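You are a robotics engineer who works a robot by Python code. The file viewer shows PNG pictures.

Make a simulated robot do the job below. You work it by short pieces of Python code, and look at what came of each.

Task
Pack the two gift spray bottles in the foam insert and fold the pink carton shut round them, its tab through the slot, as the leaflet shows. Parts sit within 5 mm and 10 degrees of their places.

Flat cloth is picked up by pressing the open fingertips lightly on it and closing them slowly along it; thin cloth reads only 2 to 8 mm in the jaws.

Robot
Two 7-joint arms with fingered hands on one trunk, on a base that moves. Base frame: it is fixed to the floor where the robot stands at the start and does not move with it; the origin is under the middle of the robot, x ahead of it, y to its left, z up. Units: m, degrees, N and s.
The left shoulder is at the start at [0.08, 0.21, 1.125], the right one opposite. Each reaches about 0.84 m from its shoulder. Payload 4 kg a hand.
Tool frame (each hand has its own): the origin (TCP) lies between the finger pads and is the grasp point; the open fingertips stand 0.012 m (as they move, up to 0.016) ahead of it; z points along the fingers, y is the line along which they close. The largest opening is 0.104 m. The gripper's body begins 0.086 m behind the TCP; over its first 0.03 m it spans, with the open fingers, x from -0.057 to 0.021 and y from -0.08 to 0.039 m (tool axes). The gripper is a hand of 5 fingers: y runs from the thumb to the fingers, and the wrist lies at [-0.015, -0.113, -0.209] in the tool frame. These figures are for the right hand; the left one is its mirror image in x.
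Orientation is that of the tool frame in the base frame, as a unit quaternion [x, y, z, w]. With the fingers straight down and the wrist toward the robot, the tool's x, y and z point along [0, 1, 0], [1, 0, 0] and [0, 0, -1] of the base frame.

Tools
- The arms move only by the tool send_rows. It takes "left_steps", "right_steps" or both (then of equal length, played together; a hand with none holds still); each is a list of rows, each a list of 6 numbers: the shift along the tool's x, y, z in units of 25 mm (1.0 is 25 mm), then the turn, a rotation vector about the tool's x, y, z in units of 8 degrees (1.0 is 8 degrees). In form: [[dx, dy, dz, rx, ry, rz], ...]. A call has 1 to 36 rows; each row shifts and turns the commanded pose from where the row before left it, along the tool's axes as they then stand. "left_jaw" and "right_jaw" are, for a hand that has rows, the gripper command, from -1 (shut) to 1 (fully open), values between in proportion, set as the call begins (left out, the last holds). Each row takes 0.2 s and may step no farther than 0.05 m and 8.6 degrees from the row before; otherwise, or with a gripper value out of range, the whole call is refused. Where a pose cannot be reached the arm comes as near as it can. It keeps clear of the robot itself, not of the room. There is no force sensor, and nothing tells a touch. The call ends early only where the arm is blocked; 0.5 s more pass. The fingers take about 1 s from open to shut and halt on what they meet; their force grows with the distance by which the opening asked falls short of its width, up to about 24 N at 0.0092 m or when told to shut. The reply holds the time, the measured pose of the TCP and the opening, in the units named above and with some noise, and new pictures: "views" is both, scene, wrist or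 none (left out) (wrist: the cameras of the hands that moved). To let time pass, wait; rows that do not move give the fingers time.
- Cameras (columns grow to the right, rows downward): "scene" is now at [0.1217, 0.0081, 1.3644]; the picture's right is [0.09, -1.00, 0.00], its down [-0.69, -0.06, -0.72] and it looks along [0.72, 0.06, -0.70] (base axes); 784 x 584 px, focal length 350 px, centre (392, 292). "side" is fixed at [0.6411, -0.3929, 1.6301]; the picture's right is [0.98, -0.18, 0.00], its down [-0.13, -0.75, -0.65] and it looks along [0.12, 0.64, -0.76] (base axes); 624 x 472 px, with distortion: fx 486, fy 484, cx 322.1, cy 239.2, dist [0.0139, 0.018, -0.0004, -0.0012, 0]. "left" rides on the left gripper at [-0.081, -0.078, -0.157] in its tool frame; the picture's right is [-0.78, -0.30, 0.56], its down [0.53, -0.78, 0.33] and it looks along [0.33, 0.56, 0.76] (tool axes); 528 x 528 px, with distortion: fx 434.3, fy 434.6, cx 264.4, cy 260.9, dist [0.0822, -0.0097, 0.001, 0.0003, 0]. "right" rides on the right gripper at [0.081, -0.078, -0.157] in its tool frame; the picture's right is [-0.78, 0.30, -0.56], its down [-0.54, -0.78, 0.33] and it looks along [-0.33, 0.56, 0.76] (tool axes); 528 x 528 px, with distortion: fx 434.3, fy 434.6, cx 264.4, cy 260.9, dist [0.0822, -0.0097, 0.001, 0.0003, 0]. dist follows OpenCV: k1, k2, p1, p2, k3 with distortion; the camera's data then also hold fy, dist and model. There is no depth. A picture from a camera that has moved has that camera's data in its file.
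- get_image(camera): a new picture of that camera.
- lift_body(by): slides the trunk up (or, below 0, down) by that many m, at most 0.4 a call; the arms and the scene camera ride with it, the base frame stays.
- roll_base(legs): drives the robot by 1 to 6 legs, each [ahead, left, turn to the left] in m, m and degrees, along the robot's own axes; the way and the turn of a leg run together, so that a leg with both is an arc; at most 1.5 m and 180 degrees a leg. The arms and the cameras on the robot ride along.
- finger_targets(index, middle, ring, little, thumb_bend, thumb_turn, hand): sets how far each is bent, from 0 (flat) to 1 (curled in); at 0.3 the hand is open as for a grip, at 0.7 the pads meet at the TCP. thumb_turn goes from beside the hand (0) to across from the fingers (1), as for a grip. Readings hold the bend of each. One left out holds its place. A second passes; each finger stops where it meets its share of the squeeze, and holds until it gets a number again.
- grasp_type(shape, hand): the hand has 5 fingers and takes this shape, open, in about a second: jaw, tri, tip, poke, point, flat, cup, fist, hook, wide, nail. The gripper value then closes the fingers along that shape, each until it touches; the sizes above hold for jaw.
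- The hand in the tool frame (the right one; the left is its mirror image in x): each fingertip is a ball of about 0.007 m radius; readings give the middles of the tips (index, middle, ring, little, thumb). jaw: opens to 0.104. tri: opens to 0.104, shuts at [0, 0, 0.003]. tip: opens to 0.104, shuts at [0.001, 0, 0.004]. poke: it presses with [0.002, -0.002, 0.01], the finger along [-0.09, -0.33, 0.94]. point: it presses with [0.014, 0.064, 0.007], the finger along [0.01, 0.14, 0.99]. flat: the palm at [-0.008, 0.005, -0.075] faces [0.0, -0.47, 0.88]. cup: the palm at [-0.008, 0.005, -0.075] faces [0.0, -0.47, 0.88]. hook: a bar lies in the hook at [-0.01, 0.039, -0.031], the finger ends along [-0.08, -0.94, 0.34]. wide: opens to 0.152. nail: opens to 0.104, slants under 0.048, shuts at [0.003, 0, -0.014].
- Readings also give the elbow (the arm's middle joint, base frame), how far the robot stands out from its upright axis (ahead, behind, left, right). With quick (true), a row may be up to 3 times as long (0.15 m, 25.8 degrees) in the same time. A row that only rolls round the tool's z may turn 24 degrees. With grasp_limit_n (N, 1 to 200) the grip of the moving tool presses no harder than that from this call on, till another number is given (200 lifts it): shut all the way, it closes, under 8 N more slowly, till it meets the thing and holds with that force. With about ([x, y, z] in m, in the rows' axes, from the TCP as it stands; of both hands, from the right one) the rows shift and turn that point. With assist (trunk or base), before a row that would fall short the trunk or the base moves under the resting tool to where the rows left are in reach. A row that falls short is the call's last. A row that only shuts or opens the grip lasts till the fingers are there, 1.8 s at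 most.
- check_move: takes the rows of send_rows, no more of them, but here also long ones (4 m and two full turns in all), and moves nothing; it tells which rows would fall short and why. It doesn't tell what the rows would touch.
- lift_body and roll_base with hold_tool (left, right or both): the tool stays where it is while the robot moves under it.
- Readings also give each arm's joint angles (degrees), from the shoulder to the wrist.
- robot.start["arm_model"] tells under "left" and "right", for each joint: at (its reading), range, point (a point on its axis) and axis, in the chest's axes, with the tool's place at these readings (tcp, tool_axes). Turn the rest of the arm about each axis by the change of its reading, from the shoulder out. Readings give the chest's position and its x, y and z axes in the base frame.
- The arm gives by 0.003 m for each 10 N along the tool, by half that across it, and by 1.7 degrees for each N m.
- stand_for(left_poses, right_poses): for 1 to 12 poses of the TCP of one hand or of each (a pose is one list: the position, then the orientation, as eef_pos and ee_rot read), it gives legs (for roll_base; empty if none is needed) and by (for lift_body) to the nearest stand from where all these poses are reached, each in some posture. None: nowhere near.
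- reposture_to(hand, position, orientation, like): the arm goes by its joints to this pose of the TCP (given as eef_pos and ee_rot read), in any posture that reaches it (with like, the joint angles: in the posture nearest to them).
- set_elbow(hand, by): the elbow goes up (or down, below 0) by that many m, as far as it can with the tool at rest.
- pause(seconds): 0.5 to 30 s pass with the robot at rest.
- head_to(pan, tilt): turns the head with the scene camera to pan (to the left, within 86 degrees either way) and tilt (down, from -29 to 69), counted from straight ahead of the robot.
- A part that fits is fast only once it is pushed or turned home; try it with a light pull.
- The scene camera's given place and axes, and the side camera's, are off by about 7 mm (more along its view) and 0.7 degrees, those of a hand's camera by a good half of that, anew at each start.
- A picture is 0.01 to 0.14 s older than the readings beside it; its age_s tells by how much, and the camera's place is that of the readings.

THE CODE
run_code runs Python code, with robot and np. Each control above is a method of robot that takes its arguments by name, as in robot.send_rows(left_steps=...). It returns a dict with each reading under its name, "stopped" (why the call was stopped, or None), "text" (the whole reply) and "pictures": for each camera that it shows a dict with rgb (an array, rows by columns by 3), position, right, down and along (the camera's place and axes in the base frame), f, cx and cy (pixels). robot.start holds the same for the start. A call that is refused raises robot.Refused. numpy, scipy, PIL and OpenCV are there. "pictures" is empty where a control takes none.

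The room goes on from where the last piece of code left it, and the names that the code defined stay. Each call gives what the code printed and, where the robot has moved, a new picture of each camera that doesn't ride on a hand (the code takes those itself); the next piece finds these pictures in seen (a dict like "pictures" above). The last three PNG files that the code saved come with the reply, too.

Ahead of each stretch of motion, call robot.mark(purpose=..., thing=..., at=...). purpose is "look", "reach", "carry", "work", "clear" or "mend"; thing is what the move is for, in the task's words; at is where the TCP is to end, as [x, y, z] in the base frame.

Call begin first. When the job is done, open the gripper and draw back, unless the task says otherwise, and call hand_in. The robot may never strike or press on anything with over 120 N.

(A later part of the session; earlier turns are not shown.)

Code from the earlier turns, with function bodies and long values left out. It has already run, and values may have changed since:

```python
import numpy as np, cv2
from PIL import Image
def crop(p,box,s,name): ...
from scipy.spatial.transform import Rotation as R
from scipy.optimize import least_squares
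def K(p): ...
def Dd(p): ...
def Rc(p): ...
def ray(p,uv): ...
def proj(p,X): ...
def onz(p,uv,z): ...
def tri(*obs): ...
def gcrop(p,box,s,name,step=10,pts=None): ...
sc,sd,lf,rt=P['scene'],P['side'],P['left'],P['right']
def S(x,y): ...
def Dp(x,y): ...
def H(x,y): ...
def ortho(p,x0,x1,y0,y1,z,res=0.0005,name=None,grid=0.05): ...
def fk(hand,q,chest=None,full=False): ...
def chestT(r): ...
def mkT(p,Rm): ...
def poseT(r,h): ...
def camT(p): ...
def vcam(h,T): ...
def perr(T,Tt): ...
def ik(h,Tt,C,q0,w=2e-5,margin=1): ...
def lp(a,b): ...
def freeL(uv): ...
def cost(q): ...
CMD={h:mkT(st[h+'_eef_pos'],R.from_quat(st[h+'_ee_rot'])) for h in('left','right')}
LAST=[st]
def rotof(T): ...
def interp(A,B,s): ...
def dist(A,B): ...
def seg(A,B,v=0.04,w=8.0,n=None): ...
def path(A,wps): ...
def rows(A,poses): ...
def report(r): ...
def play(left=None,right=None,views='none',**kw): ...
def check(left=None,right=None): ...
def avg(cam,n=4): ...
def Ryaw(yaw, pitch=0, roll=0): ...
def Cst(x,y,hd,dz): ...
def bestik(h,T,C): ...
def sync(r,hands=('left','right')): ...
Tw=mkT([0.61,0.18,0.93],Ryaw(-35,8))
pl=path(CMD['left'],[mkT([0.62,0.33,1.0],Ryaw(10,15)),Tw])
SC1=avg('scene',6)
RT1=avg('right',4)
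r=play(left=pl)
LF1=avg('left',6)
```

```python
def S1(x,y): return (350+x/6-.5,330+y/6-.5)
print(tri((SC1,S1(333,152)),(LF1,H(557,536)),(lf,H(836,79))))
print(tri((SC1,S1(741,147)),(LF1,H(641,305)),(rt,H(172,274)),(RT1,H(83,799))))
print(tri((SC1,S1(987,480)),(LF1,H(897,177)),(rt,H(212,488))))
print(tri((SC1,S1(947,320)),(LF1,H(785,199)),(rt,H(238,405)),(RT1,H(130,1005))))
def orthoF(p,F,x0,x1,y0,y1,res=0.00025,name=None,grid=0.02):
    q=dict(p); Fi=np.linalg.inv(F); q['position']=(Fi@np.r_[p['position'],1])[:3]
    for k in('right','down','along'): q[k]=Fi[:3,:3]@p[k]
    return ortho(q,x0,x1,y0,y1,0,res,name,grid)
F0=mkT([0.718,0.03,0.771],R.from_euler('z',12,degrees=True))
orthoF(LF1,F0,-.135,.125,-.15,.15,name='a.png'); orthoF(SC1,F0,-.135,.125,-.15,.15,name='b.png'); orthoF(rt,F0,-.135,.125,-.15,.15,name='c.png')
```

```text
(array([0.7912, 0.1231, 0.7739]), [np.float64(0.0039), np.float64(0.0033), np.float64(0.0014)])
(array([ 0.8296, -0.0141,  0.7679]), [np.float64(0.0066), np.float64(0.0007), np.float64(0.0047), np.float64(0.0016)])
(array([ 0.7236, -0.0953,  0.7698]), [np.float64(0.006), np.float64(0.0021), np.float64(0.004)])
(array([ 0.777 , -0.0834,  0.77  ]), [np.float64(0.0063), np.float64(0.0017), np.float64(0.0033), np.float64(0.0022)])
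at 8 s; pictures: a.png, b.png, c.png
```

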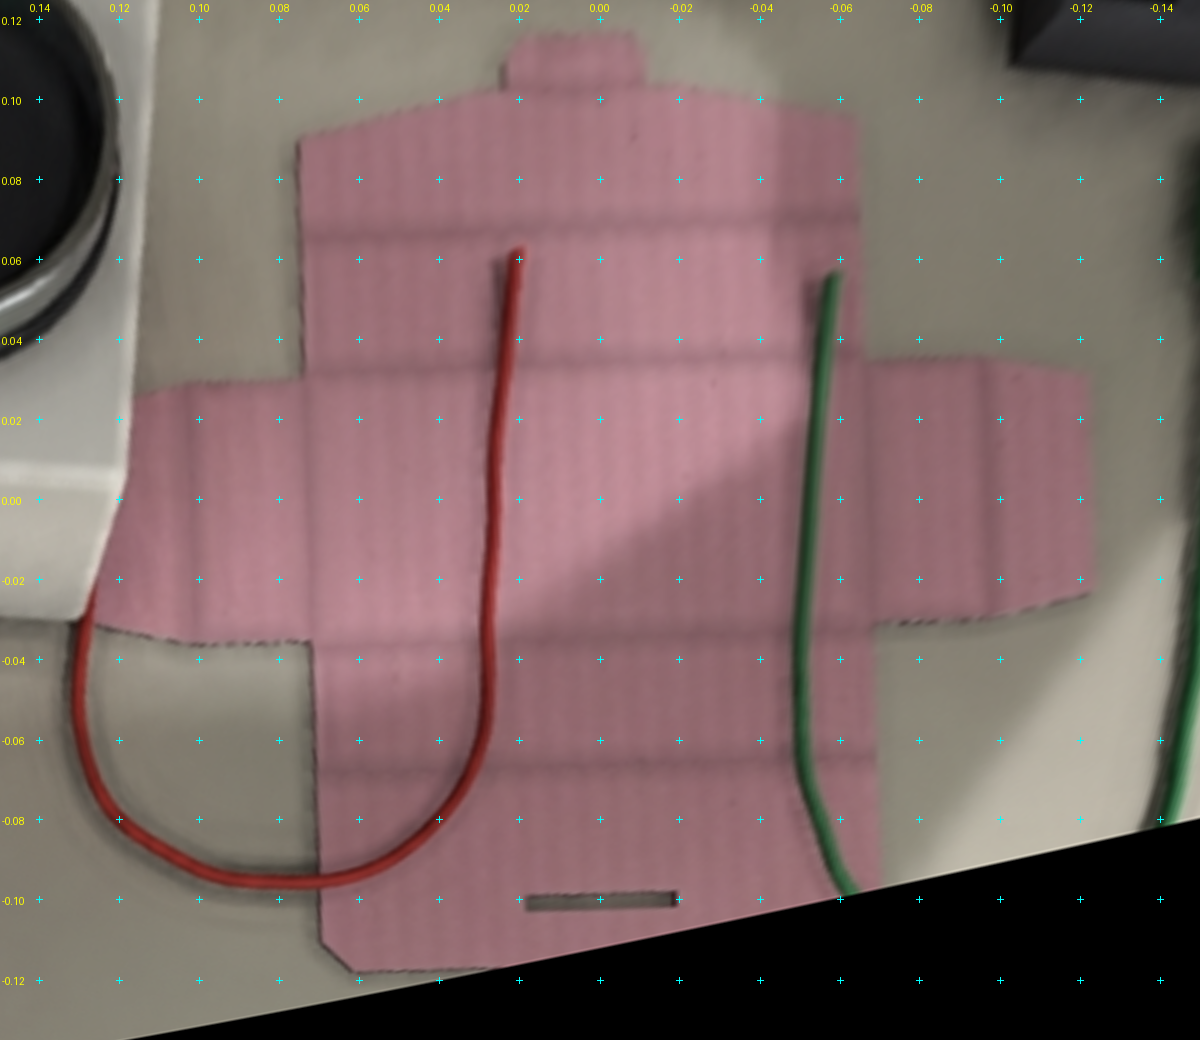

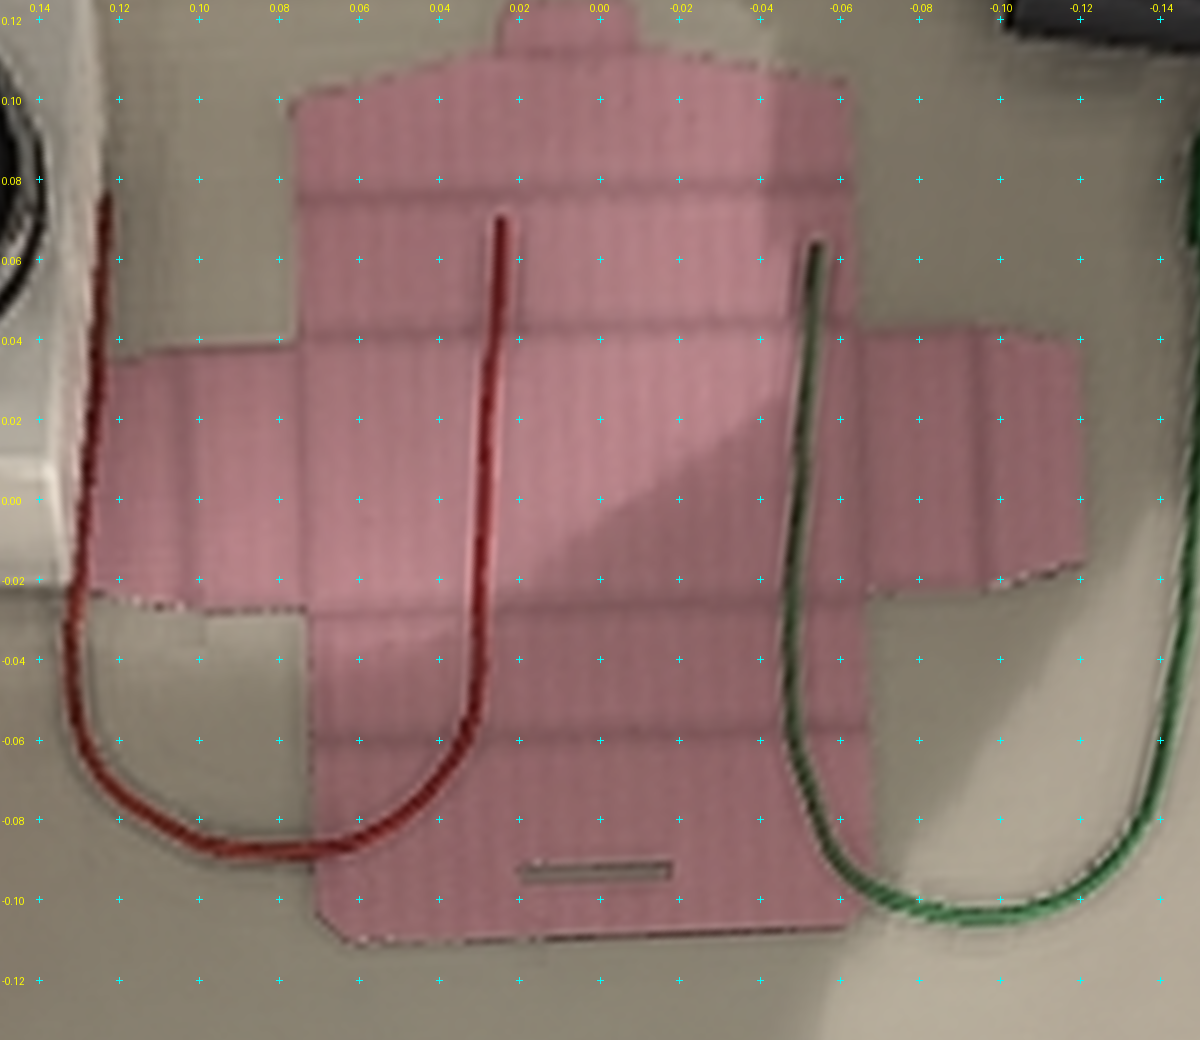

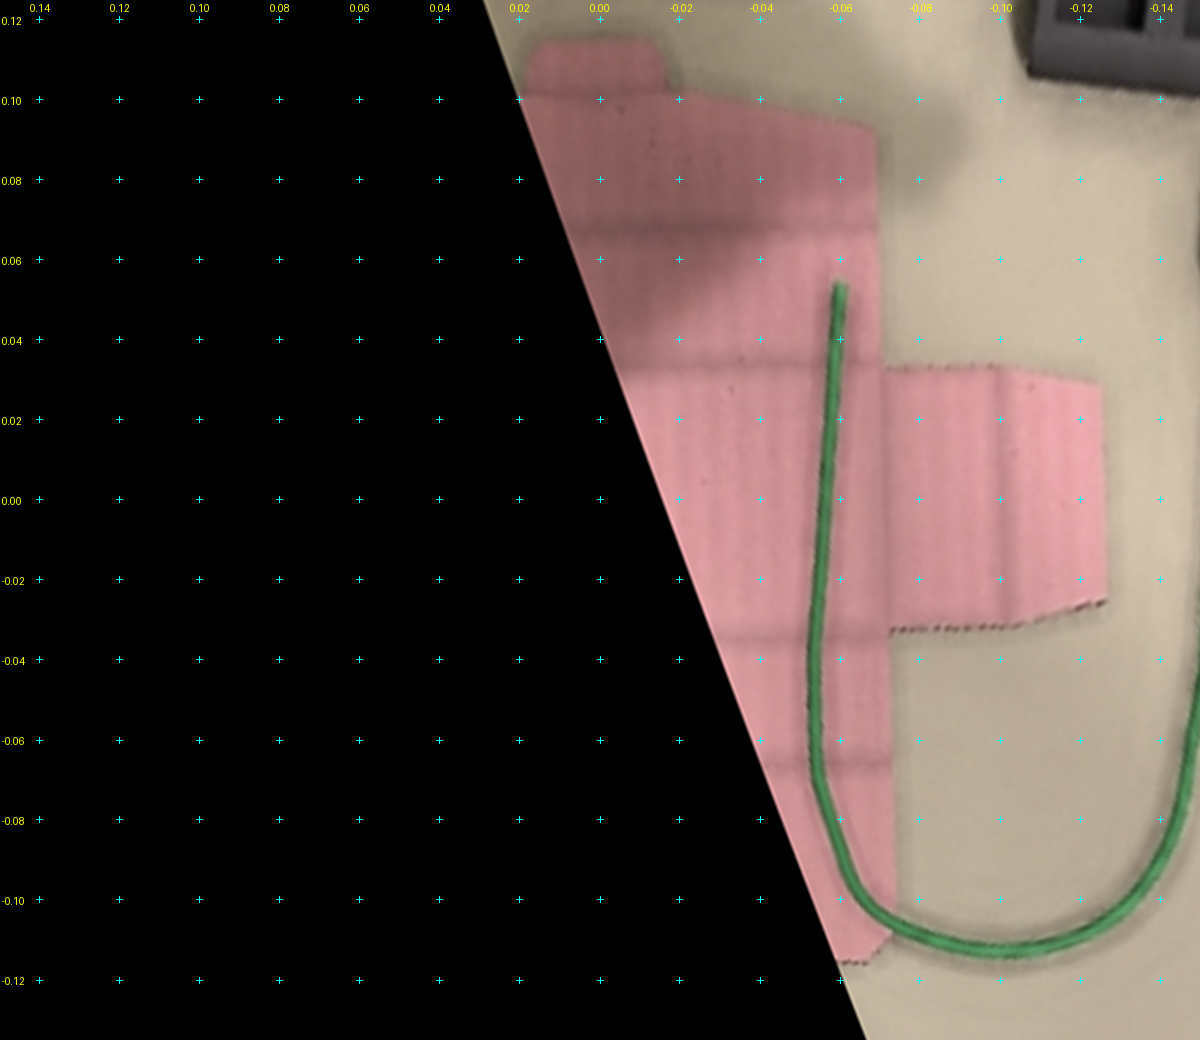

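```python
from scipy.ndimage import map_coordinates
IM={'sc0':('scene',sc),'sd0':('side',sd),'lf0':('left',lf),'rt0':('right',rt),'SC1':('scene',SC1),'RT1':('right',RT1),'LF1':('left',LF1)}
CAL={k:np.zeros(6) for k in('scene','side','left','right')}
def corr(p,c):
    M=Rc(p).T; q=dict(p); q['position']=p['position']+M@c[:3]; M2=M@R.from_rotvec(c[3:]).as_matrix()
    q['right'],q['down'],q['along']=M2.T; return q
DN=['W','L','Hf','A','ch','Hb','B1','B2','w1','Tl','w2','He','we','Dl','wd','sx','sw','sl']
DM=dict(W=.068,L=.14,Hf=.032,A=.05,ch=.008,Hb=.034,B1=.024,B2=.034,w1=.025,Tl=.014,w2=.0175,He=.03,we=.033,Dl=.025,wd=.0275,sx=.034,sw=.0042,sl=.038)
def outline(d):
    W,L=d['W']/2,d['L']/2; xf=-W-d['Hf']-d['A']; xb=W+d['Hb']
    half=[(xf,0),(xf,L-d['ch']),(xf+d['ch'],L),(-d['we'],L),(-d['we'],L+d['He']),(-d['wd'],L+d['He']+d['Dl']),(d['wd'],L+d['He']+d['Dl']),(d['we'],L+d['He']),(d['we'],L),(xb+d['B1'],L),(xb+d['B2'],d['w1']),(xb+d['B2'],d['w2']),(xb+d['B2']+d['Tl']-.004,d['w2']),(xb+d['B2']+d['Tl'],d['w2']-.004),(xb+d['B2']+d['Tl'],0)]
    full=half+[(x,-y) for x,y in half[::-1]][1:]
    E=[(np.array(full[i]),np.array(full[i+1]),'e') for i in range(len(full)-1)]
    xs=-W-d['Hf']-d['sx']; a,b=d['sw']/2,d['sl']/2
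    sl=[(xs-a,b),(xs-a,-b),(xs+a,-b),(xs+a,b),(xs-a,b)]
    E+=[(np.array(sl[i]),np.array(sl[i+1]),'s') for i in range(4)]
    for x in(-W-d['Hf'],-W,W,xb): E.append((np.array((x,-L)),np.array((x,L)),'c'))
    for y in(L,-L,L+d['He'],-L-d['He']): E.append((np.array((-W,y)),np.array((W,y)),'c'))
    return E
def Fof(g): return mkT([g[0],g[1],g[2]],R.from_euler('z',g[3]))
def tf(F,X): X=np.atleast_2d(X); X=np.c_[X,np.zeros(len(X))] if X.shape[1]==2 else X; return X@F[:3,:3].T+F[:3,3]
def findedges(p,F,d,rng=4.,kinds='ec',skip=()):
    rgb=p['rgb'].astype(float); ch=(rgb[...,0]-rgb[...,1])/(rgb.sum(2)+1)*3; lum=rgb.mean(2); out=[]
    bl=rgb[...,2]/(rgb[...,1]+1)
    for ei,(a,b,k) in enumerate(outline(d)):
        Ls=np.linalg.norm(b-a)
        if Ls<.007 or k not in kinds or ei in skip: continue
        for s in np.arange(.003,Ls-.0029,.003)/Ls:
            uv=proj(p,tf(F,[a+(b-a)*s,a+(b-a)*(s+.01)])); t=uv[1]-uv[0]; t/=np.linalg.norm(t); n=np.array([-t[1],t[0]])
            o=np.arange(-rng-2,rng+2.01,.25); q=uv[0]+o[:,None]*n
            if q.min()<1 or q[:,0].max()>rgb.shape[1]-2 or q[:,1].max()>rgb.shape[0]-2: continue
            g=lambda im:np.mean([map_coordinates(im,[q[:,1]+j*t[1],q[:,0]+j*t[0]],order=1) for j in(-1,0,1)],0)
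            c=g(ch)
            if c.max()>.6 or c.min()<-.05: continue
            if k=='e':
                lo,hi=sorted([c[:4].mean(),c[-4:].mean()])
                if hi<.2 or lo>.14 or hi-lo<.12: continue
                y=np.clip((c-lo)/(hi-lo),0,1); y=y if c[-1]<c[0] else 1-y
                off=o[0]+np.trapezoid(y,o) if hasattr(np,'trapezoid') else o[0]+np.trapz(y,o)
            else:
                if c.min()<.2: continue
                l=g(lum); y=np.linspace(l[:4].mean(),l[-4:].mean(),len(o))-l
                if y.max()<3 or abs(l[0]-l[-1])>12: continue
                w=np.maximum(y-.4*y.max(),0); off=(w*o).sum()/w.sum()
            out.append((ei,s,uv[0]+off*n,n,k))
    return out
def eres(p,F,d,obs):
    E=outline(d); X=np.array([E[e][0]+(E[e][1]-E[e][0])*s for e,s,*_ in obs])
    return np.sum((proj(p,tf(F,X))-np.array([o[2] for o in obs]))*np.array([o[3] for o in obs]),1)
g0=np.array([.718,.033,.771,np.radians(13.7)])
OBS={};G={}
for n,(cam,p) in IM.items():
    g=g0.copy()
    for rg in(9,6,4,2.5):
        ob=findedges(p,Fof(g),DM,rg,'e')
        if len(ob)<8: break
        s=least_squares(lambda x:np.r_[eres(p,Fof([x[0],x[1],.771,x[2]]),DM,ob),(x-g0[[0,1,3]])*[10,10,10]],g[[0,1,3]],loss='soft_l1',f_scale=.5); g[[0,1,3]]=s.x
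    OBS[n]=findedges(p,Fof(g),DM,2.5);G[n]=g
    print(n,g[:2],np.degrees(g[3]).round(2),len(OBS[n]),np.median(np.abs(eres(p,Fof(g),DM,OBS[n]))).round(2))
```

```text
sc0 [0.723  0.0359] 13.58 402 0.18
sd0 [0.7139 0.0192] 13.68 406 0.25
lf0 [0.7224 0.0309] 15.49 126 0.44
rt0 [0.7172 0.0286] 13.46 200 0.23
SC1 [0.7248 0.0361] 13.58 450 0.29
RT1 [0.7233 0.0312] 12.58 63 0.36
LF1 [0.7176 0.033 ] 13.82 430 0.36
at 8 s; pictures: none, as the robot has not moved
```

```python
PTS={ 'tfr':{'sc0':S(873,88) ,'sd0':Dp(1160,660),'rt0':H(480,140),'RT1':H(524,522)},
 'tnr':{'sc0':S(1075,657),'rt0':H(238,846),'SC1':(586,521.5)},
 'foamNL':{'sc0':S(781,279),'sd0':Dp(628,606),'rt0':H(248,283),'RT1':H(184,802)},
 'foamFL':{'sc0':S(764,163),'sd0':Dp(866,541),'rt0':H(329,144),'RT1':H(329,574),'LF1':H(485,240)},
 'foamFR':{'sc0':S(853,162),'rt0':H(409,201),'RT1':H(420,635),'LF1':H(527,165)},
 'redend':{'sc0':S(604,353),'sd0':Dp(440,443),'lf0':H(966,5),'SC1':S1(490,222),'LF1':H(637,443)},
 'greenend':{'sc0':S(728,352),'sd0':Dp(490,572),'rt0':H(134,320),'SC1':S1(730,246),'LF1':H(699,310)},
 'led':{'sc0':S(447,253),'lf0':H(695,76),'LF1':H(420,576)},
 'plugtip':{'sc0':S(324,530),'sd0':Dp(131,277),'lf0':H(860,412),'LF1':H(769,901)},
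}
del PTS['tfr']['sc0']
PN=list(PTS); X0={k:tri(*[(IM[n][1],uv) for n,uv in v.items()])[0] for k,v in PTS.items()}
SIG={'scene':np.r_[.005,.005,.008,[np.radians(.6)]*3],'side':np.r_[.005,.005,.008,[np.radians(.6)]*3],'left':np.r_[.003,.003,.004,[np.radians(.35)]*3],'right':np.r_[.003,.003,.004,[np.radians(.35)]*3]}
CN=list(CAL); IN=list(IM)
def unpack(x):
    cal={c:x[6*i:6*i+6] for i,c in enumerate(CN)}; g=x[24:28]; d=dict(zip(DN,x[28:28+len(DN)])); j=28+len(DN)
    X={k:x[j+3*i:j+3*i+3] for i,k in enumerate(PN)}; j+=3*len(PN)
    nz={n:x[j+6*i:j+6*i+6] for i,n in enumerate(IN)}
    return cal,g,d,X,nz
D0=dict(DM)
def res(x):
    cal,g,d,X,nz=unpack(x); out=[cal[c]/SIG[c] for c in CN]+[np.array([d[k]-D0[k] for k in DN])/.002]
    pp={n:corr(p,cal[c]+nz[n]) for n,(c,p) in IM.items()}
    for n in IN:
        out.append(nz[n]/np.r_[[.0004]*3,[.0007]*3])
        if n in OBS and len(OBS[n]): out.append(eres(pp[n],Fof(g),d,OBS[n])/1.0)
    for k,v in PTS.items():
        for n,uv in v.items(): out.append((proj(pp[n],X[k])[0]-uv)/.8)
    return np.concatenate(out)
x0=np.r_[np.zeros(24),g0,[DM[k] for k in DN],np.concatenate([X0[k] for k in PN]),np.zeros(6*len(IN))]
s=least_squares(res,x0,loss='soft_l1',x_scale=.001,max_nfev=30)
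CAL,g1,DM,XP,NZ=unpack(s.x); cov=np.linalg.inv(s.jac.T@s.jac); sdv=np.sqrt(np.diag(cov))
for i,c in enumerate(CN): print(c,(CAL[c][:3]*1000).round(1),np.degrees(CAL[c][3:]).round(2),(sdv[6*i:6*i+3]*1000).round(1))
print(g1,np.degrees(g1[3]),sdv[24:28]); print({k:round(v*1000,1) for k,v in DM.items()}); print(XP)
for n,(c,p) in IM.items():
    pp=corr(p,CAL[c]+NZ[n]); print(n,np.median(np.abs(eres(pp,Fof(g1),DM,OBS[n]))).round(2),{k:(proj(pp,XP[k])[0]-v[n]).round(1).tolist() for k,v in PTS.items() if n in v})
```

```text
scene [-0.3 -1.1 -2.6] [-0.49  0.36 -0.03] [2.5 2.6 2.1]
side [ 2.1 -0.  -1.6] [ 0.5   0.37 -0.02] [4. 4. 3.]
left [ 0.2 -2.   3.2] [-0.22 -0.07  0.44] [1.9 1.5 2. ]
right [-1.  -1.2  0.1] [ 0.14  0.25 -0.05] [2.2 1.9 2.3]
[0.724  0.0304 0.7628 0.2357] 13.505884886429971 [0.0014 0.0016 0.0027 0.0023]
{'W': np.float64(70.1), 'L': np.float64(142.2), 'Hf': np.float64(32.4), 'A': np.float64(51.0), 'ch': np.float64(8.2), 'Hb': np.float64(34.6), 'B1': np.float64(25.1), 'B2': np.float64(35.5), 'w1': np.float64(25.2), 'Tl': np.float64(13.7), 'w2': np.float64(17.9), 'He': np.float64(29.9), 'we': np.float64(33.4), 'Dl': np.float64(25.9), 'wd': np.float64(27.6), 'sx': np.float64(34.0), 'sw': np.float64(4.2), 'sl': np.float64(38.0)}
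{'tfr': array([ 1.1203, -0.1239,  0.761 ]), 'tnr': array([ 0.5707, -0.2013,  0.7629]), 'foamNL': array([ 0.8527, -0.0509,  0.7716]), 'foamFL': array([ 0.9888, -0.0394,  0.7746]), 'foamFR': array([ 0.9954, -0.1024,  0.7741]), 'redend': array([0.7783, 0.0628, 0.767 ]), 'greenend': array([ 0.7895, -0.0163,  0.7653]), 'led': array([0.8508, 0.1742, 0.784 ]), 'plugtip': array([0.617 , 0.2052, 0.7691])}
sc0 0.09 {'tnr': [-0.5, -0.3], 'foamNL': [0.5, 1.3], 'foamFL': [0.6, -0.1], 'foamFR': [-0.3, 0.1], 'redend': [-0.1, 0.3], 'greenend': [0.1, -0.1], 'led': [0.0, -0.0], 'plugtip': [0.4, 0.0]}
sd0 0.09 {'tfr': [-0.2, 0.2], 'foamNL': [-0.9, 0.0], 'foamFL': [-0.7, -0.1], 'redend': [0.1, -0.2], 'greenend': [0.5, -0.5], 'plugtip': [0.1, -0.1]}
lf0 0.23 {'redend': [-0.1, -0.5], 'led': [0.2, 0.2], 'plugtip': [0.4, 0.0]}
rt0 0.14 {'tfr': [0.2, -0.1], 'tnr': [0.6, 0.3], 'foamNL': [0.4, -0.3], 'foamFL': [-0.1, -0.2], 'foamFR': [-0.1, 0.3], 'greenend': [-0.0, -0.5]}
SC1 0.1 {'tnr': [-0.7, 0.2], 'redend': [0.3, 0.3], 'greenend': [0.4, 0.4]}
RT1 0.1 {'tfr': [-0.1, -0.2], 'foamNL': [-0.0, -0.2], 'foamFL': [1.1, 0.3], 'foamFR': [0.1, 0.1]}
LF1 0.15 {'foamFL': [-0.2, 0.9], 'foamFR': [-0.3, -0.0], 'redend': [0.1, 0.4], 'greenend': [0.7, 0.1], 'led': [-0.2, -0.1], 'plugtip': [-0.3, 0.2]}
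at 8 s; pictures: none, as the robot has not moved
```

```python
def cal(p,cam): return corr(p,CAL[cam])
def tipsW(r,h): return tf(poseT(r,h),np.array(r[h+'_fingertips']))
r=LAST[0]
SC2=avg('scene',6); SD2=avg('side',6)
a=Image.fromarray(RT1['rgb']).crop((170,430,290,528)).resize((840,686),Image.BICUBIC); a.save('a.png')
gcrop(RT1,(255,180,400,300),8,'b.png',pts=proj(cal(RT1,'right'),tipsW(r,'right')))
gcrop(SC2,(280,300,400,430),8,'c.png',pts=proj(cal(SC2,'scene'),tipsW(r,'left')))
print(r['right_fingertips'],r['left_fingertips'])
RT2=avg('right',4)
print(proj(cal(RT2,'right'),tipsW(r,'right')),proj(RT2,tipsW(r,'right')),proj(cal(LF1,'left'),tipsW(r,'left')),proj(LF1,tipsW(r,'left')))
```

```text
[[0.0058, 0.0587, 0.0029], [-0.0105, 0.0584, 0.0035], [-0.0286, 0.0586, -0.0001], [-0.0429, 0.0571, -0.0193], [-0.0003, -0.0588, 0.0017]] [[-0.0054, 0.0582, 0.0025], [0.011, 0.0588, 0.0038], [0.0288, 0.0598, 0.0005], [0.0427, 0.0572, -0.0186], [0.0001, -0.0586, 0.0022]]
[[287.2236 239.1858]
 [310.0125 257.2428]
 [339.7945 273.0215]
 [386.2202 278.4664]
 [215.0136 496.2583]] [[287.0712 235.6968]
 [309.9292 253.7928]
 [339.7679 269.579 ]
 [386.1598 274.8673]
 [214.3751 490.9632]] [[244.217  237.4977]
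 [221.4577 255.1633]
 [191.9995 269.9548]
 [146.6228 277.0942]
 [323.2901 495.3606]] [[244.4912 235.5222]
 [221.8886 252.8705]
 [192.6896 267.2981]
 [147.956  273.79  ]
 [320.3078 487.4404]]
at 8 s; pictures: a.png, b.png, c.png
```

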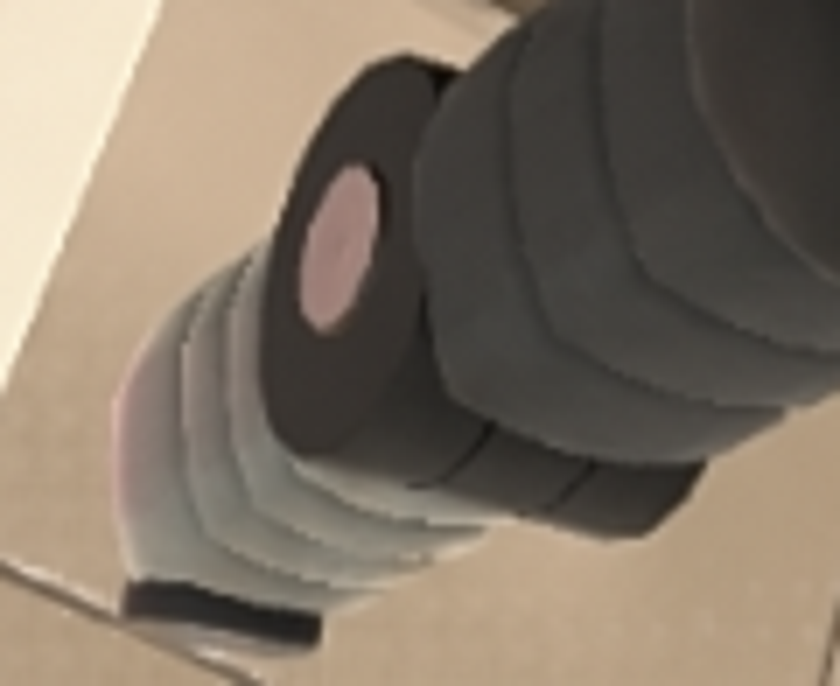

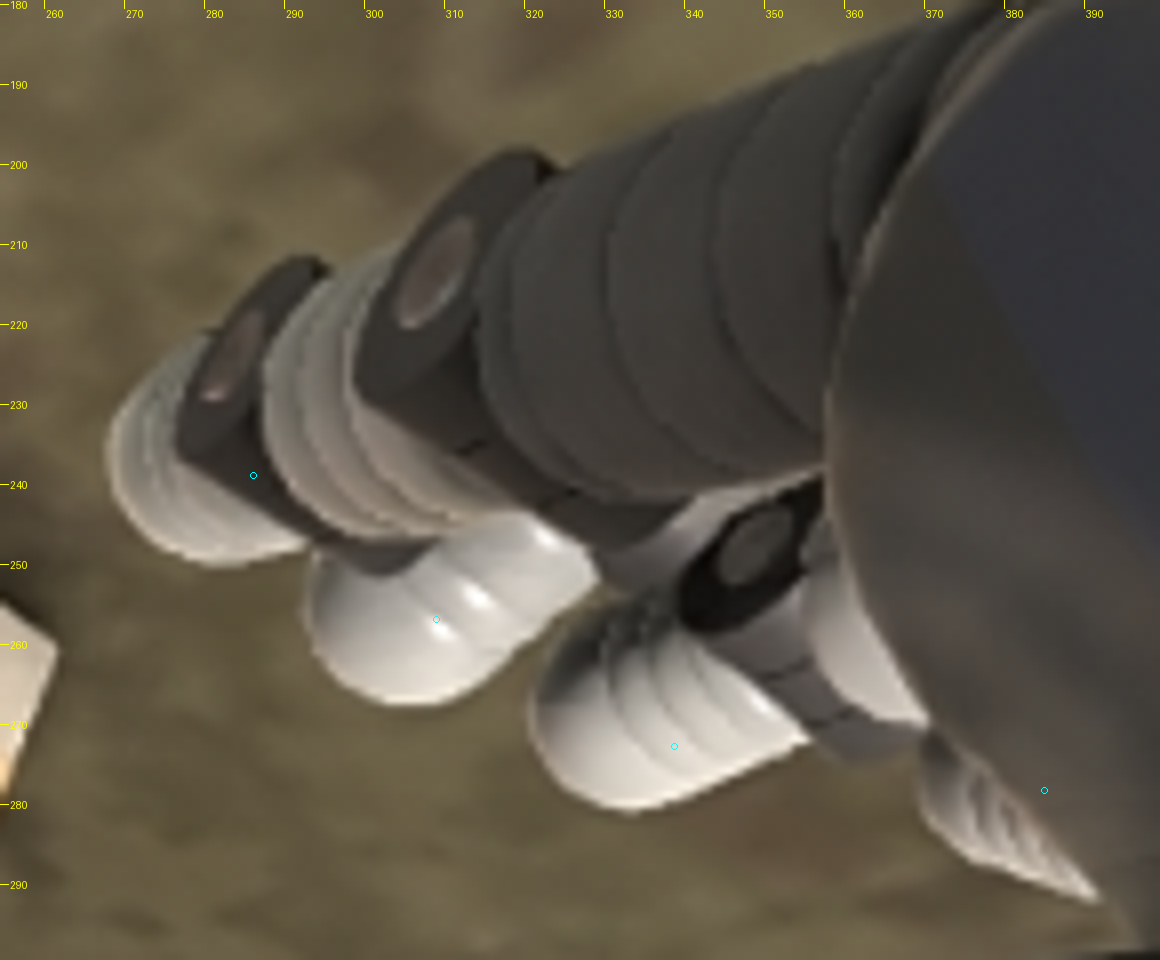

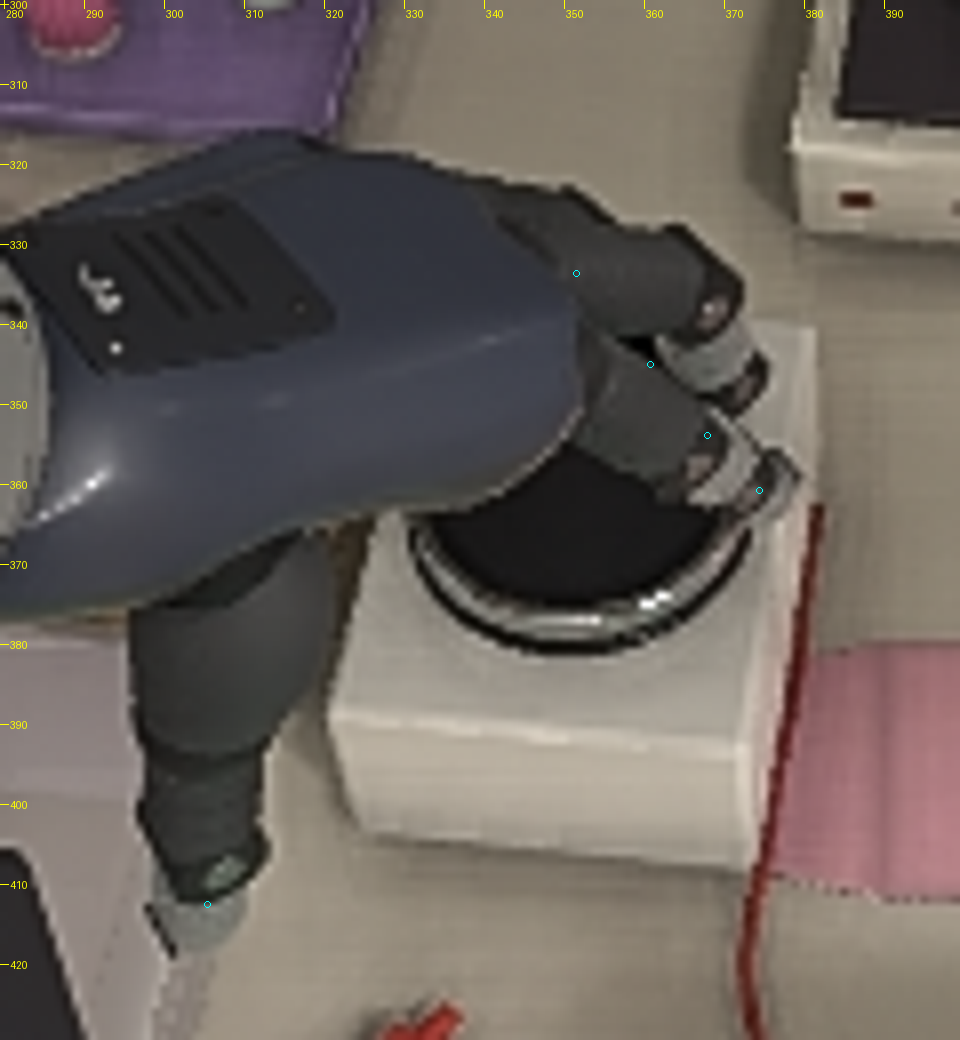

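```python
FC=Fof(g1); ZT=g1[2]-.001
FT=mkT([XP['tnr'][0],XP['tnr'][1],ZT],R.from_euler('z',np.arctan2(*(XP['tfr']-XP['tnr'])[[1,0]])))
print(np.degrees(rotof(FT).as_rotvec()),np.linalg.inv(FT)@FC)
orthoF(cal(SC1,'scene'),FT,-.05,.56,-.06,.62,res=.0006,name='a.png',grid=.05)
Cn=chestT(LAST[0]); print(Cn)
def Cup(dz,C=None):
    C=(Cn if C is None else C).copy();C[2,3]+=dz;return C
for dz in(0,.08,.16):
    print('dz',dz)
    for x in(.57,.61,.65,.69):
        print(x,[(round(b[1]*1000),round(b[2])) for y in(-.14,-.07,0,.05) for b in [bestik('right',mkT([x,y,.78],Ryaw(10)),Cup(dz))]])
    print('foam',[(rl,round(b[1]*1000),round(b[2])) for rl in(-20,-10,0,10,20) for b in [bestik('right',mkT([.922,-.077,.775],Ryaw(95,0,rl)),Cup(dz))]])
    print('bottle',[(rl,round(b[1]*1000),round(b[2])) for rl in(-20,-10,0,10,20) for b in [bestik('right',mkT([.765,.325,.78],Ryaw(97,0,rl)),Cup(dz))]])
```

```text
[0.     0.     8.0097] [[ 0.9954 -0.0958  0.      0.184 ]
 [ 0.0958  0.9954  0.      0.2081]
 [ 0.      0.      1.      0.001 ]
 [ 0.      0.      0.      1.    ]]
[[ 0.9873 -0.1591  0.0026  0.2596]
 [ 0.1591  0.9873  0.0005  0.0212]
 [-0.0026 -0.0001  1.      1.127 ]
 [ 0.      0.      0.      1.    ]]
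dz 0
0.57 [(0, 0), (0, 0), (0, 0), (0, 0)]
0.61 [(0, 0), (0, 0), (0, 0), (0, 0)]
0.65 [(0, 0), (0, 0), (0, 0), (0, 0)]
0.69 [(0, 0), (0, 0), (0, 0), (0, 0)]
foam [(-20, 0, 0), (-10, 0, 0), (0, 0, 0), (10, 14, 5), (20, 29, 10)]
bottle [(-20, 0, 0), (-10, 0, 0), (0, 0, 0), (10, 11, 4), (20, 24, 8)]
dz 0.08
0.57 [(0, 0), (0, 0), (0, 0), (0, 0)]
0.61 [(0, 0), (0, 0), (0, 0), (0, 0)]
0.65 [(0, 0), (0, 0), (0, 0), (0, 0)]
0.69 [(0, 0), (0, 0), (0, 0), (0, 0)]
foam [(-20, 0, 0), (-10, 0, 0), (0, 10, 3), (10, 24, 8), (20, 39, 13)]
bottle [(-20, 0, 0), (-10, 0, 0), (0, 9, 3), (10, 23, 7), (20, 36, 11)]
dz 0.16
0.57 [(0, 0), (0, 0), (0, 0), (0, 0)]
0.61 [(0, 0), (0, 0), (0, 0), (0, 0)]
0.65 [(0, 0), (0, 0), (0, 0), (0, 0)]
0.69 [(0, 0), (0, 0), (0, 0), (0, 0)]
foam [(-20, 0, 0), (-10, 12, 3), (0, 26, 8), (10, 40, 13), (20, 54, 18)]
bottle [(-20, 3, 1), (-10, 16, 3), (0, 29, 7), (10, 42, 11), (20, 55, 15)]
at 8 s; pictures: a.png
```

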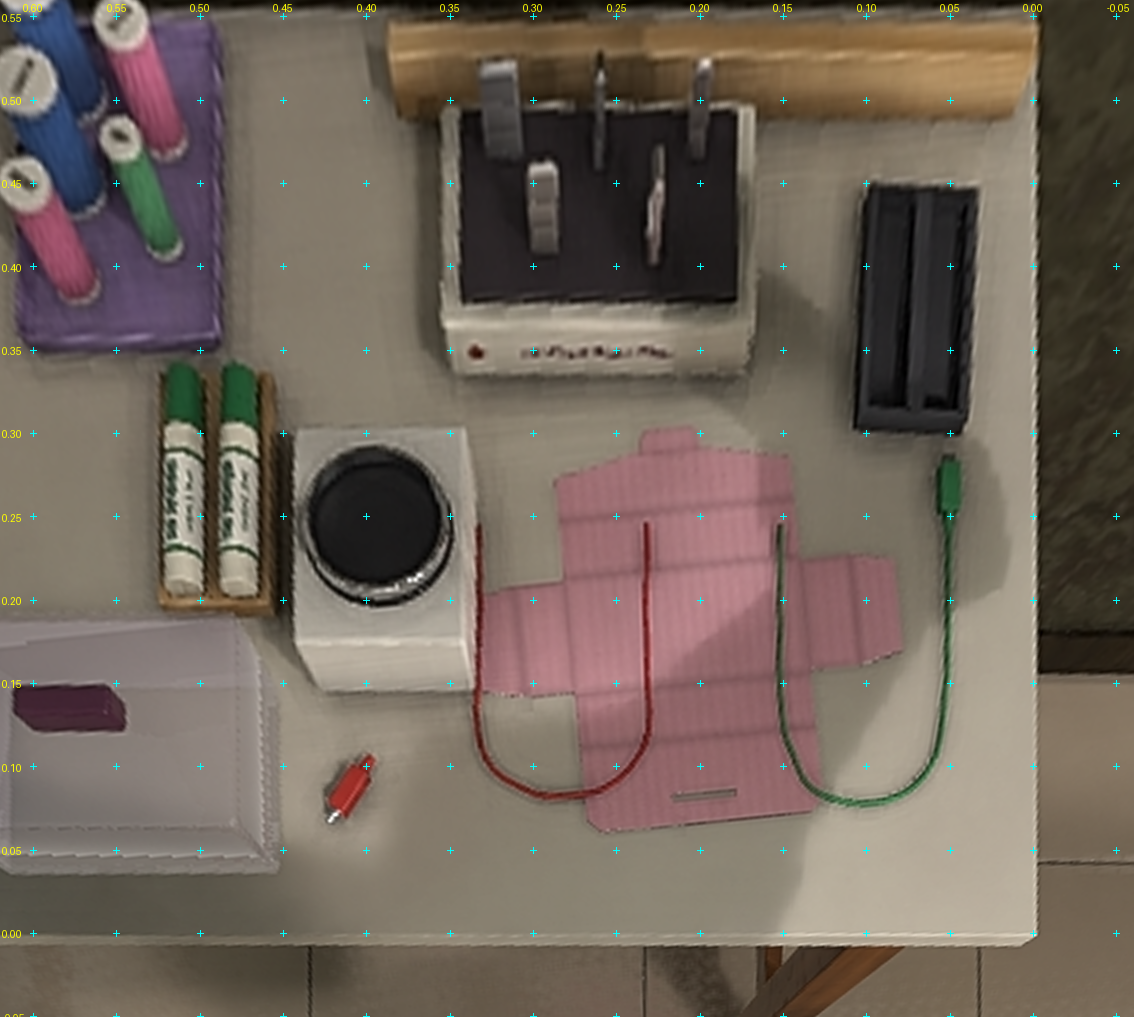

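```python
def jaw(w): return float(np.clip(w/0.104*2-1,-1,1))
def at(F,x,y,z): return tf(F,np.array([x,y,z]))[0]
Td=mkT(at(FC,0.005,-0.012,0.024),Ryaw(-40))
Tmid=mkT(at(FC,-0.02,0.02,0.10),Ryaw(-40))
pl=path(CMD['left'],[(Tmid,.04),(Td,.025)])
Tend=mkT(at(FC,-0.145,-0.012,0.012),Ryaw(-42))
_=check(left=pl+seg(Td,Tend))
robot.mark(purpose='reach',thing='pink carton',at=Td[:3,3].tolist())
r=play(left=pl,left_jaw=jaw(.04))
print(r['left_fingertips'],r['left_bend']); print(tf(np.linalg.inv(FC),tipsW(r,'left')))
LF2=avg('left',4); crop(LF2,(0,0,528,528),2,'a.png')
```

```text
every row is in reach
left fingertips at the last pose, as now bent (base frame): [[0.624, -0.06, 0.775], [0.636, -0.048, 0.774], [0.648, -0.036, 0.778], [0.656, -0.023, 0.797], [0.541, 0.022, 0.776]]
left pos [0.7316 0.0178 0.788 ] err mm [-0.  -2.1  1.2] deg 0.2 gap 0.0402 q [13.4, 44.9, -68.8, 90.2, 35.1, -68.6, 12.5]
right pos [ 0.8478 -0.0511  1.0653] err mm [-0.2 -1.4  0.3] deg 0.1 gap 0.1038 q [13.7, 72.0, -25.3, 87.9, 24.6, -115.5, 22.1]
[[-0.0063, 0.027, 0.0038], [0.0107, 0.0266, 0.0041], [0.0276, 0.028, -0.0006], [0.0421, 0.0288, -0.0121], [0.0004, -0.0278, 0.0033]] [0.55, 0.55, 0.55, 0.55, 0.54, 1.0]
[[ 0.0154 -0.0395  0.0214]
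 [ 0.0289 -0.0291  0.0211]
 [ 0.0433 -0.0202  0.0257]
 [ 0.0555 -0.0122  0.0372]
 [-0.0117  0.0086  0.0219]]
at 10 s; pictures: scene, side, a.png
```

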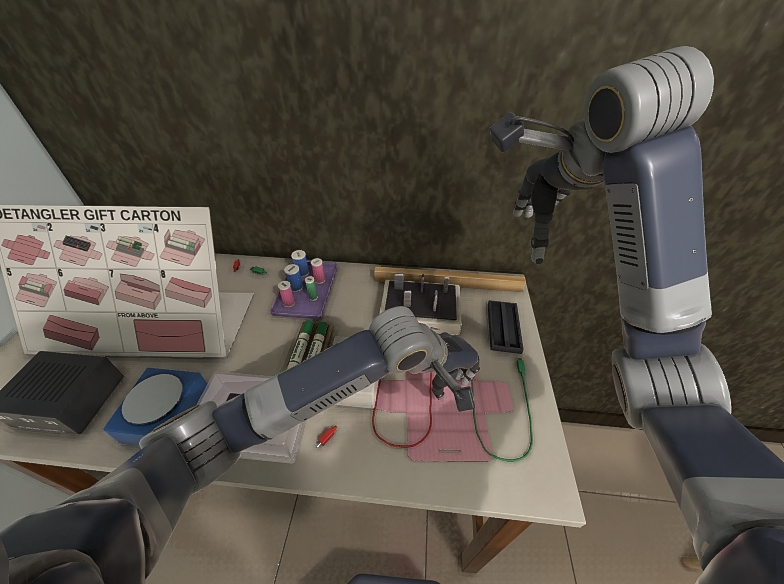

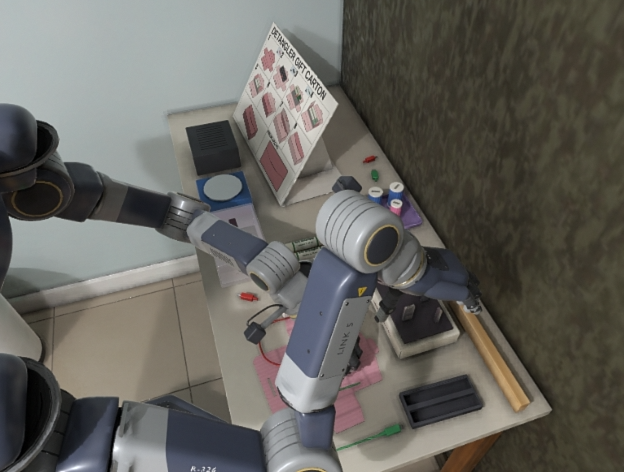

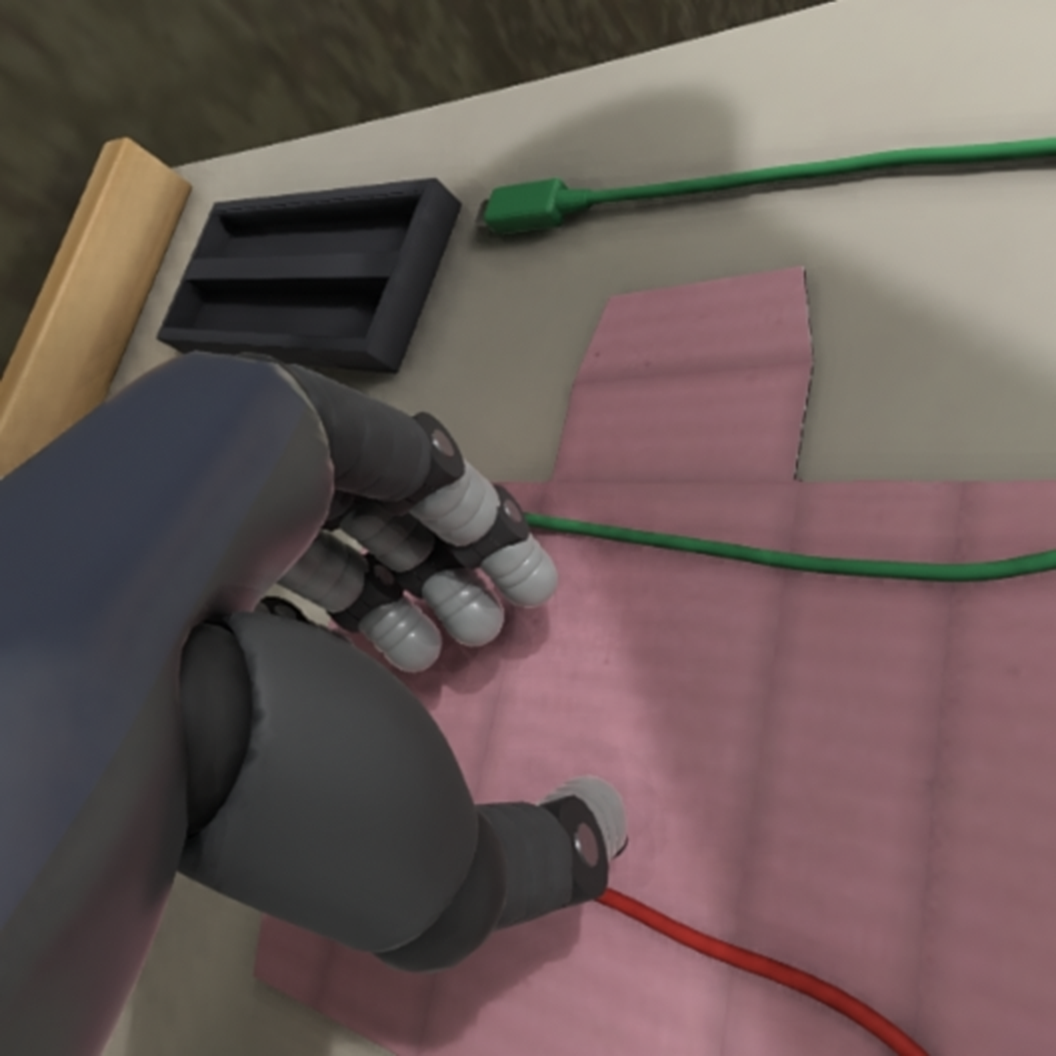

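```python
def addimg(n,cam,p,F=None):
    IM[n]=(cam,p); pp=cal(p,cam); g=g1.copy()
    for rg in(8,5,3):
        ob=findedges(pp,Fof(g),DM,rg,'e')
        s=least_squares(lambda x:np.r_[eres(pp,Fof(x),DM,ob),(x-g1)*[30,30,30,10]],g,loss='soft_l1',f_scale=.5); g=s.x
    OBS[n]=findedges(pp,Fof(g),DM,4); NZ[n]=np.zeros(6); print(n,g,len(OBS[n]))
def bundle():
    global CAL,g1,DM,XP,NZ,IN,PN
    IN=list(IM);PN=list(PTS)
    for k in PN:
        if k not in XP: XP[k]=tri(*[(cal(IM[n][1],IM[n][0]),uv) for n,uv in PTS[k].items()])[0]
    x0=np.r_[np.concatenate([CAL[c] for c in CN]),g1,[DM[k] for k in DN],np.concatenate([XP[k] for k in PN]),np.concatenate([NZ.get(n,np.zeros(6)) for n in IN])]
    s=least_squares(res,x0,loss='soft_l1',x_scale=.001,max_nfev=20)
    CAL,g1,DM,XP,NZ=unpack(s.x); sdv=np.sqrt(np.diag(np.linalg.inv(s.jac.T@s.jac)))
    for i,c in enumerate(CN): print(c,(CAL[c][:3]*1000).round(1),np.degrees(CAL[c][3:]).round(2),(sdv[6*i:6*i+3]*1000).round(1))
    print(g1,np.degrees(g1[3]),sdv[24:28]); print({k:float(round(v*1000,1)) for k,v in DM.items()})
addimg('LF2','left',LF2)
PTS['foamFL']['LF2']=H(160,333); PTS['foamFR']['LF2']=H(217,203)
bundle(); print(XP)
crop(LF2,(170,230,330,440),5,'a.png')
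gcrop(LF2,(170,230,330,440),6,'a.png',pts=np.r_[proj(cal(LF2,'left'),tipsW(r,'left'))])
```

```text
LF2 [0.724  0.0293 0.7626 0.2322] 211
scene [-0.3 -0.3 -3.1] [-0.51  0.41  0.03] [2.4 2.5 2.1]
side [ 1.7  0.2 -2.3] [0.45 0.38 0.08] [3.8 3.9 2.8]
left [ 0.7 -1.5  3.2] [-0.24 -0.01  0.43] [1.7 1.4 1.9]
right [-1.2 -0.5  0.1] [0.04 0.29 0.01] [2.2 1.7 2.2]
[0.7233 0.0297 0.7618 0.2343] 13.425229516132807 [0.0013 0.0014 0.0023 0.002 ]
{'W': 70.3, 'L': 142.3, 'Hf': 32.4, 'A': 51.1, 'ch': 8.3, 'Hb': 34.5, 'B1': 25.2, 'B2': 35.5, 'w1': 25.2, 'Tl': 13.7, 'w2': 18.0, 'He': 29.9, 'we': 33.4, 'Dl': 26.0, 'wd': 27.5, 'sx': 34.0, 'sw': 4.2, 'sl': 38.0}
{'tfr': array([ 1.1199, -0.1255,  0.7599]), 'tnr': array([ 0.5696, -0.2019,  0.762 ]), 'foamNL': array([ 0.8521, -0.0519,  0.7705]), 'foamFL': array([ 0.9885, -0.0413,  0.7734]), 'foamFR': array([ 0.9951, -0.104 ,  0.7727]), 'redend': array([0.7779, 0.0621, 0.7659]), 'greenend': array([ 0.7889, -0.0171,  0.7642]), 'led': array([0.8511, 0.1736, 0.7824]), 'plugtip': array([0.6164, 0.2048, 0.7682])}
at 10 s; pictures: a.png
```

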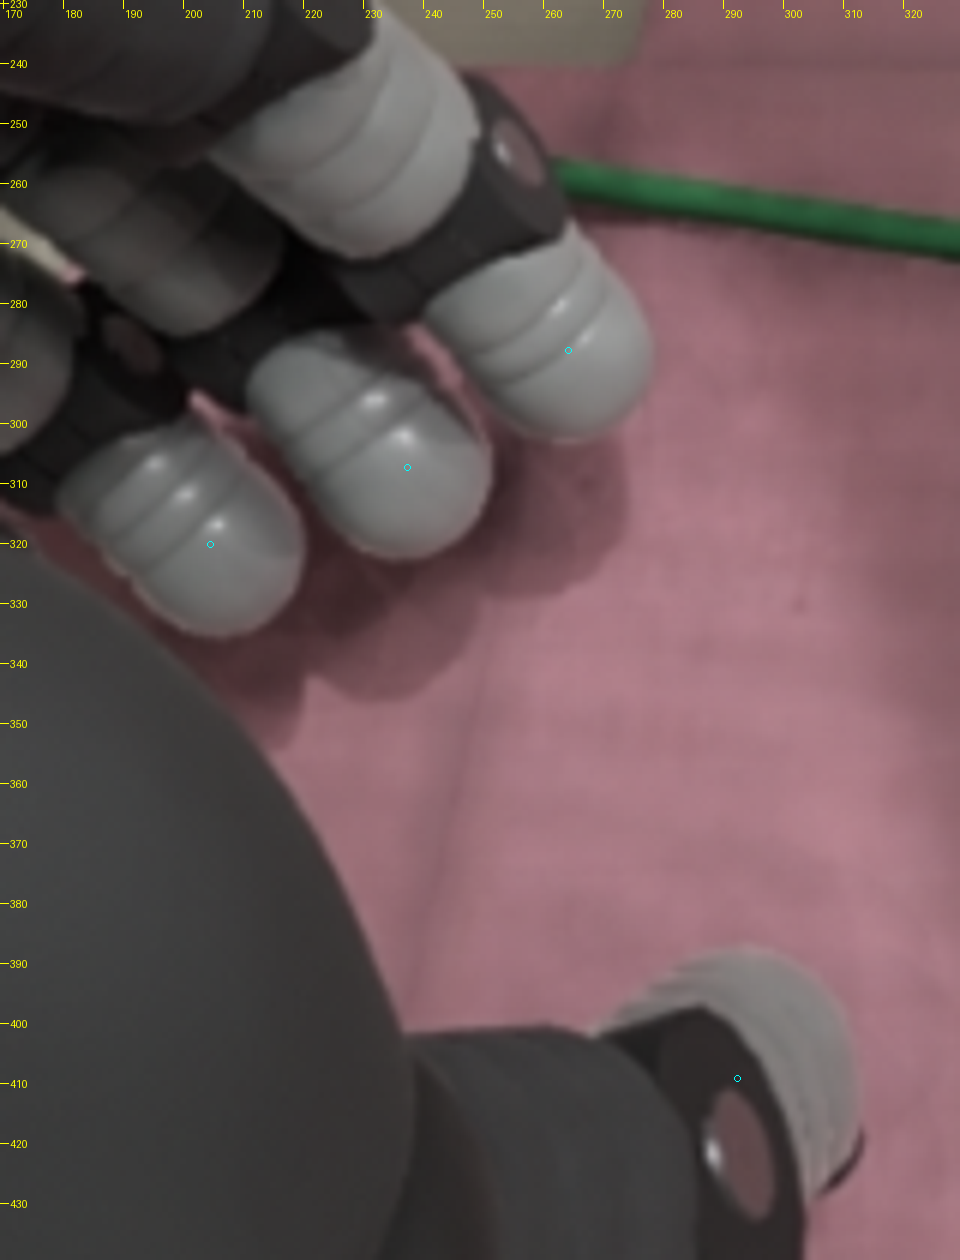

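```python
FC=Fof(g1)
def shift(T,d): T=T.copy();T[:3,3]+=np.array(d,float);return T
CMD['left']=mkT(poseT(r,'left')[:3,3],CMD['left'][:3,:3]); CMD['right']=poseT(r,'right')
import io,contextlib
def qplay(**k):
    with contextlib.redirect_stdout(io.StringIO()) as f: r=play(**k)
    if r.get('stopped'): print(f.getvalue())
    return r
def err(r,h): return (poseT(r,h)[:3,3]-CMD[h][:3,3])*1000
for dz in(.011,.003,.002,.002,.002):
    r=qplay(left=[shift(CMD['left'],[0,0,-dz])])
    t=tipsW(r,'left'); print('cmd z %.4f'%CMD['left'][2,3],err(r,'left').round(1),t[:,2],r['left_bend'],r['left_finger_gap'])
    if err(r,'left')[2]>.9: break
LF3=avg('left',3); crop(LF3,(0,0,528,528),2,'a.png')
```

```text
cmd z 0.7770 [-0.2  0.1  0.1] [0.7734 0.773  0.7777 0.7892 0.7737] [0.55, 0.55, 0.55, 0.55, 0.54, 1.0] 0.0402
cmd z 0.7740 [-0.5  0.   1.6] [0.7718 0.7715 0.7762 0.7876 0.7723] [0.55, 0.55, 0.55, 0.55, 0.54, 1.0] 0.0402
at 12 s; pictures: scene, side, a.png
```

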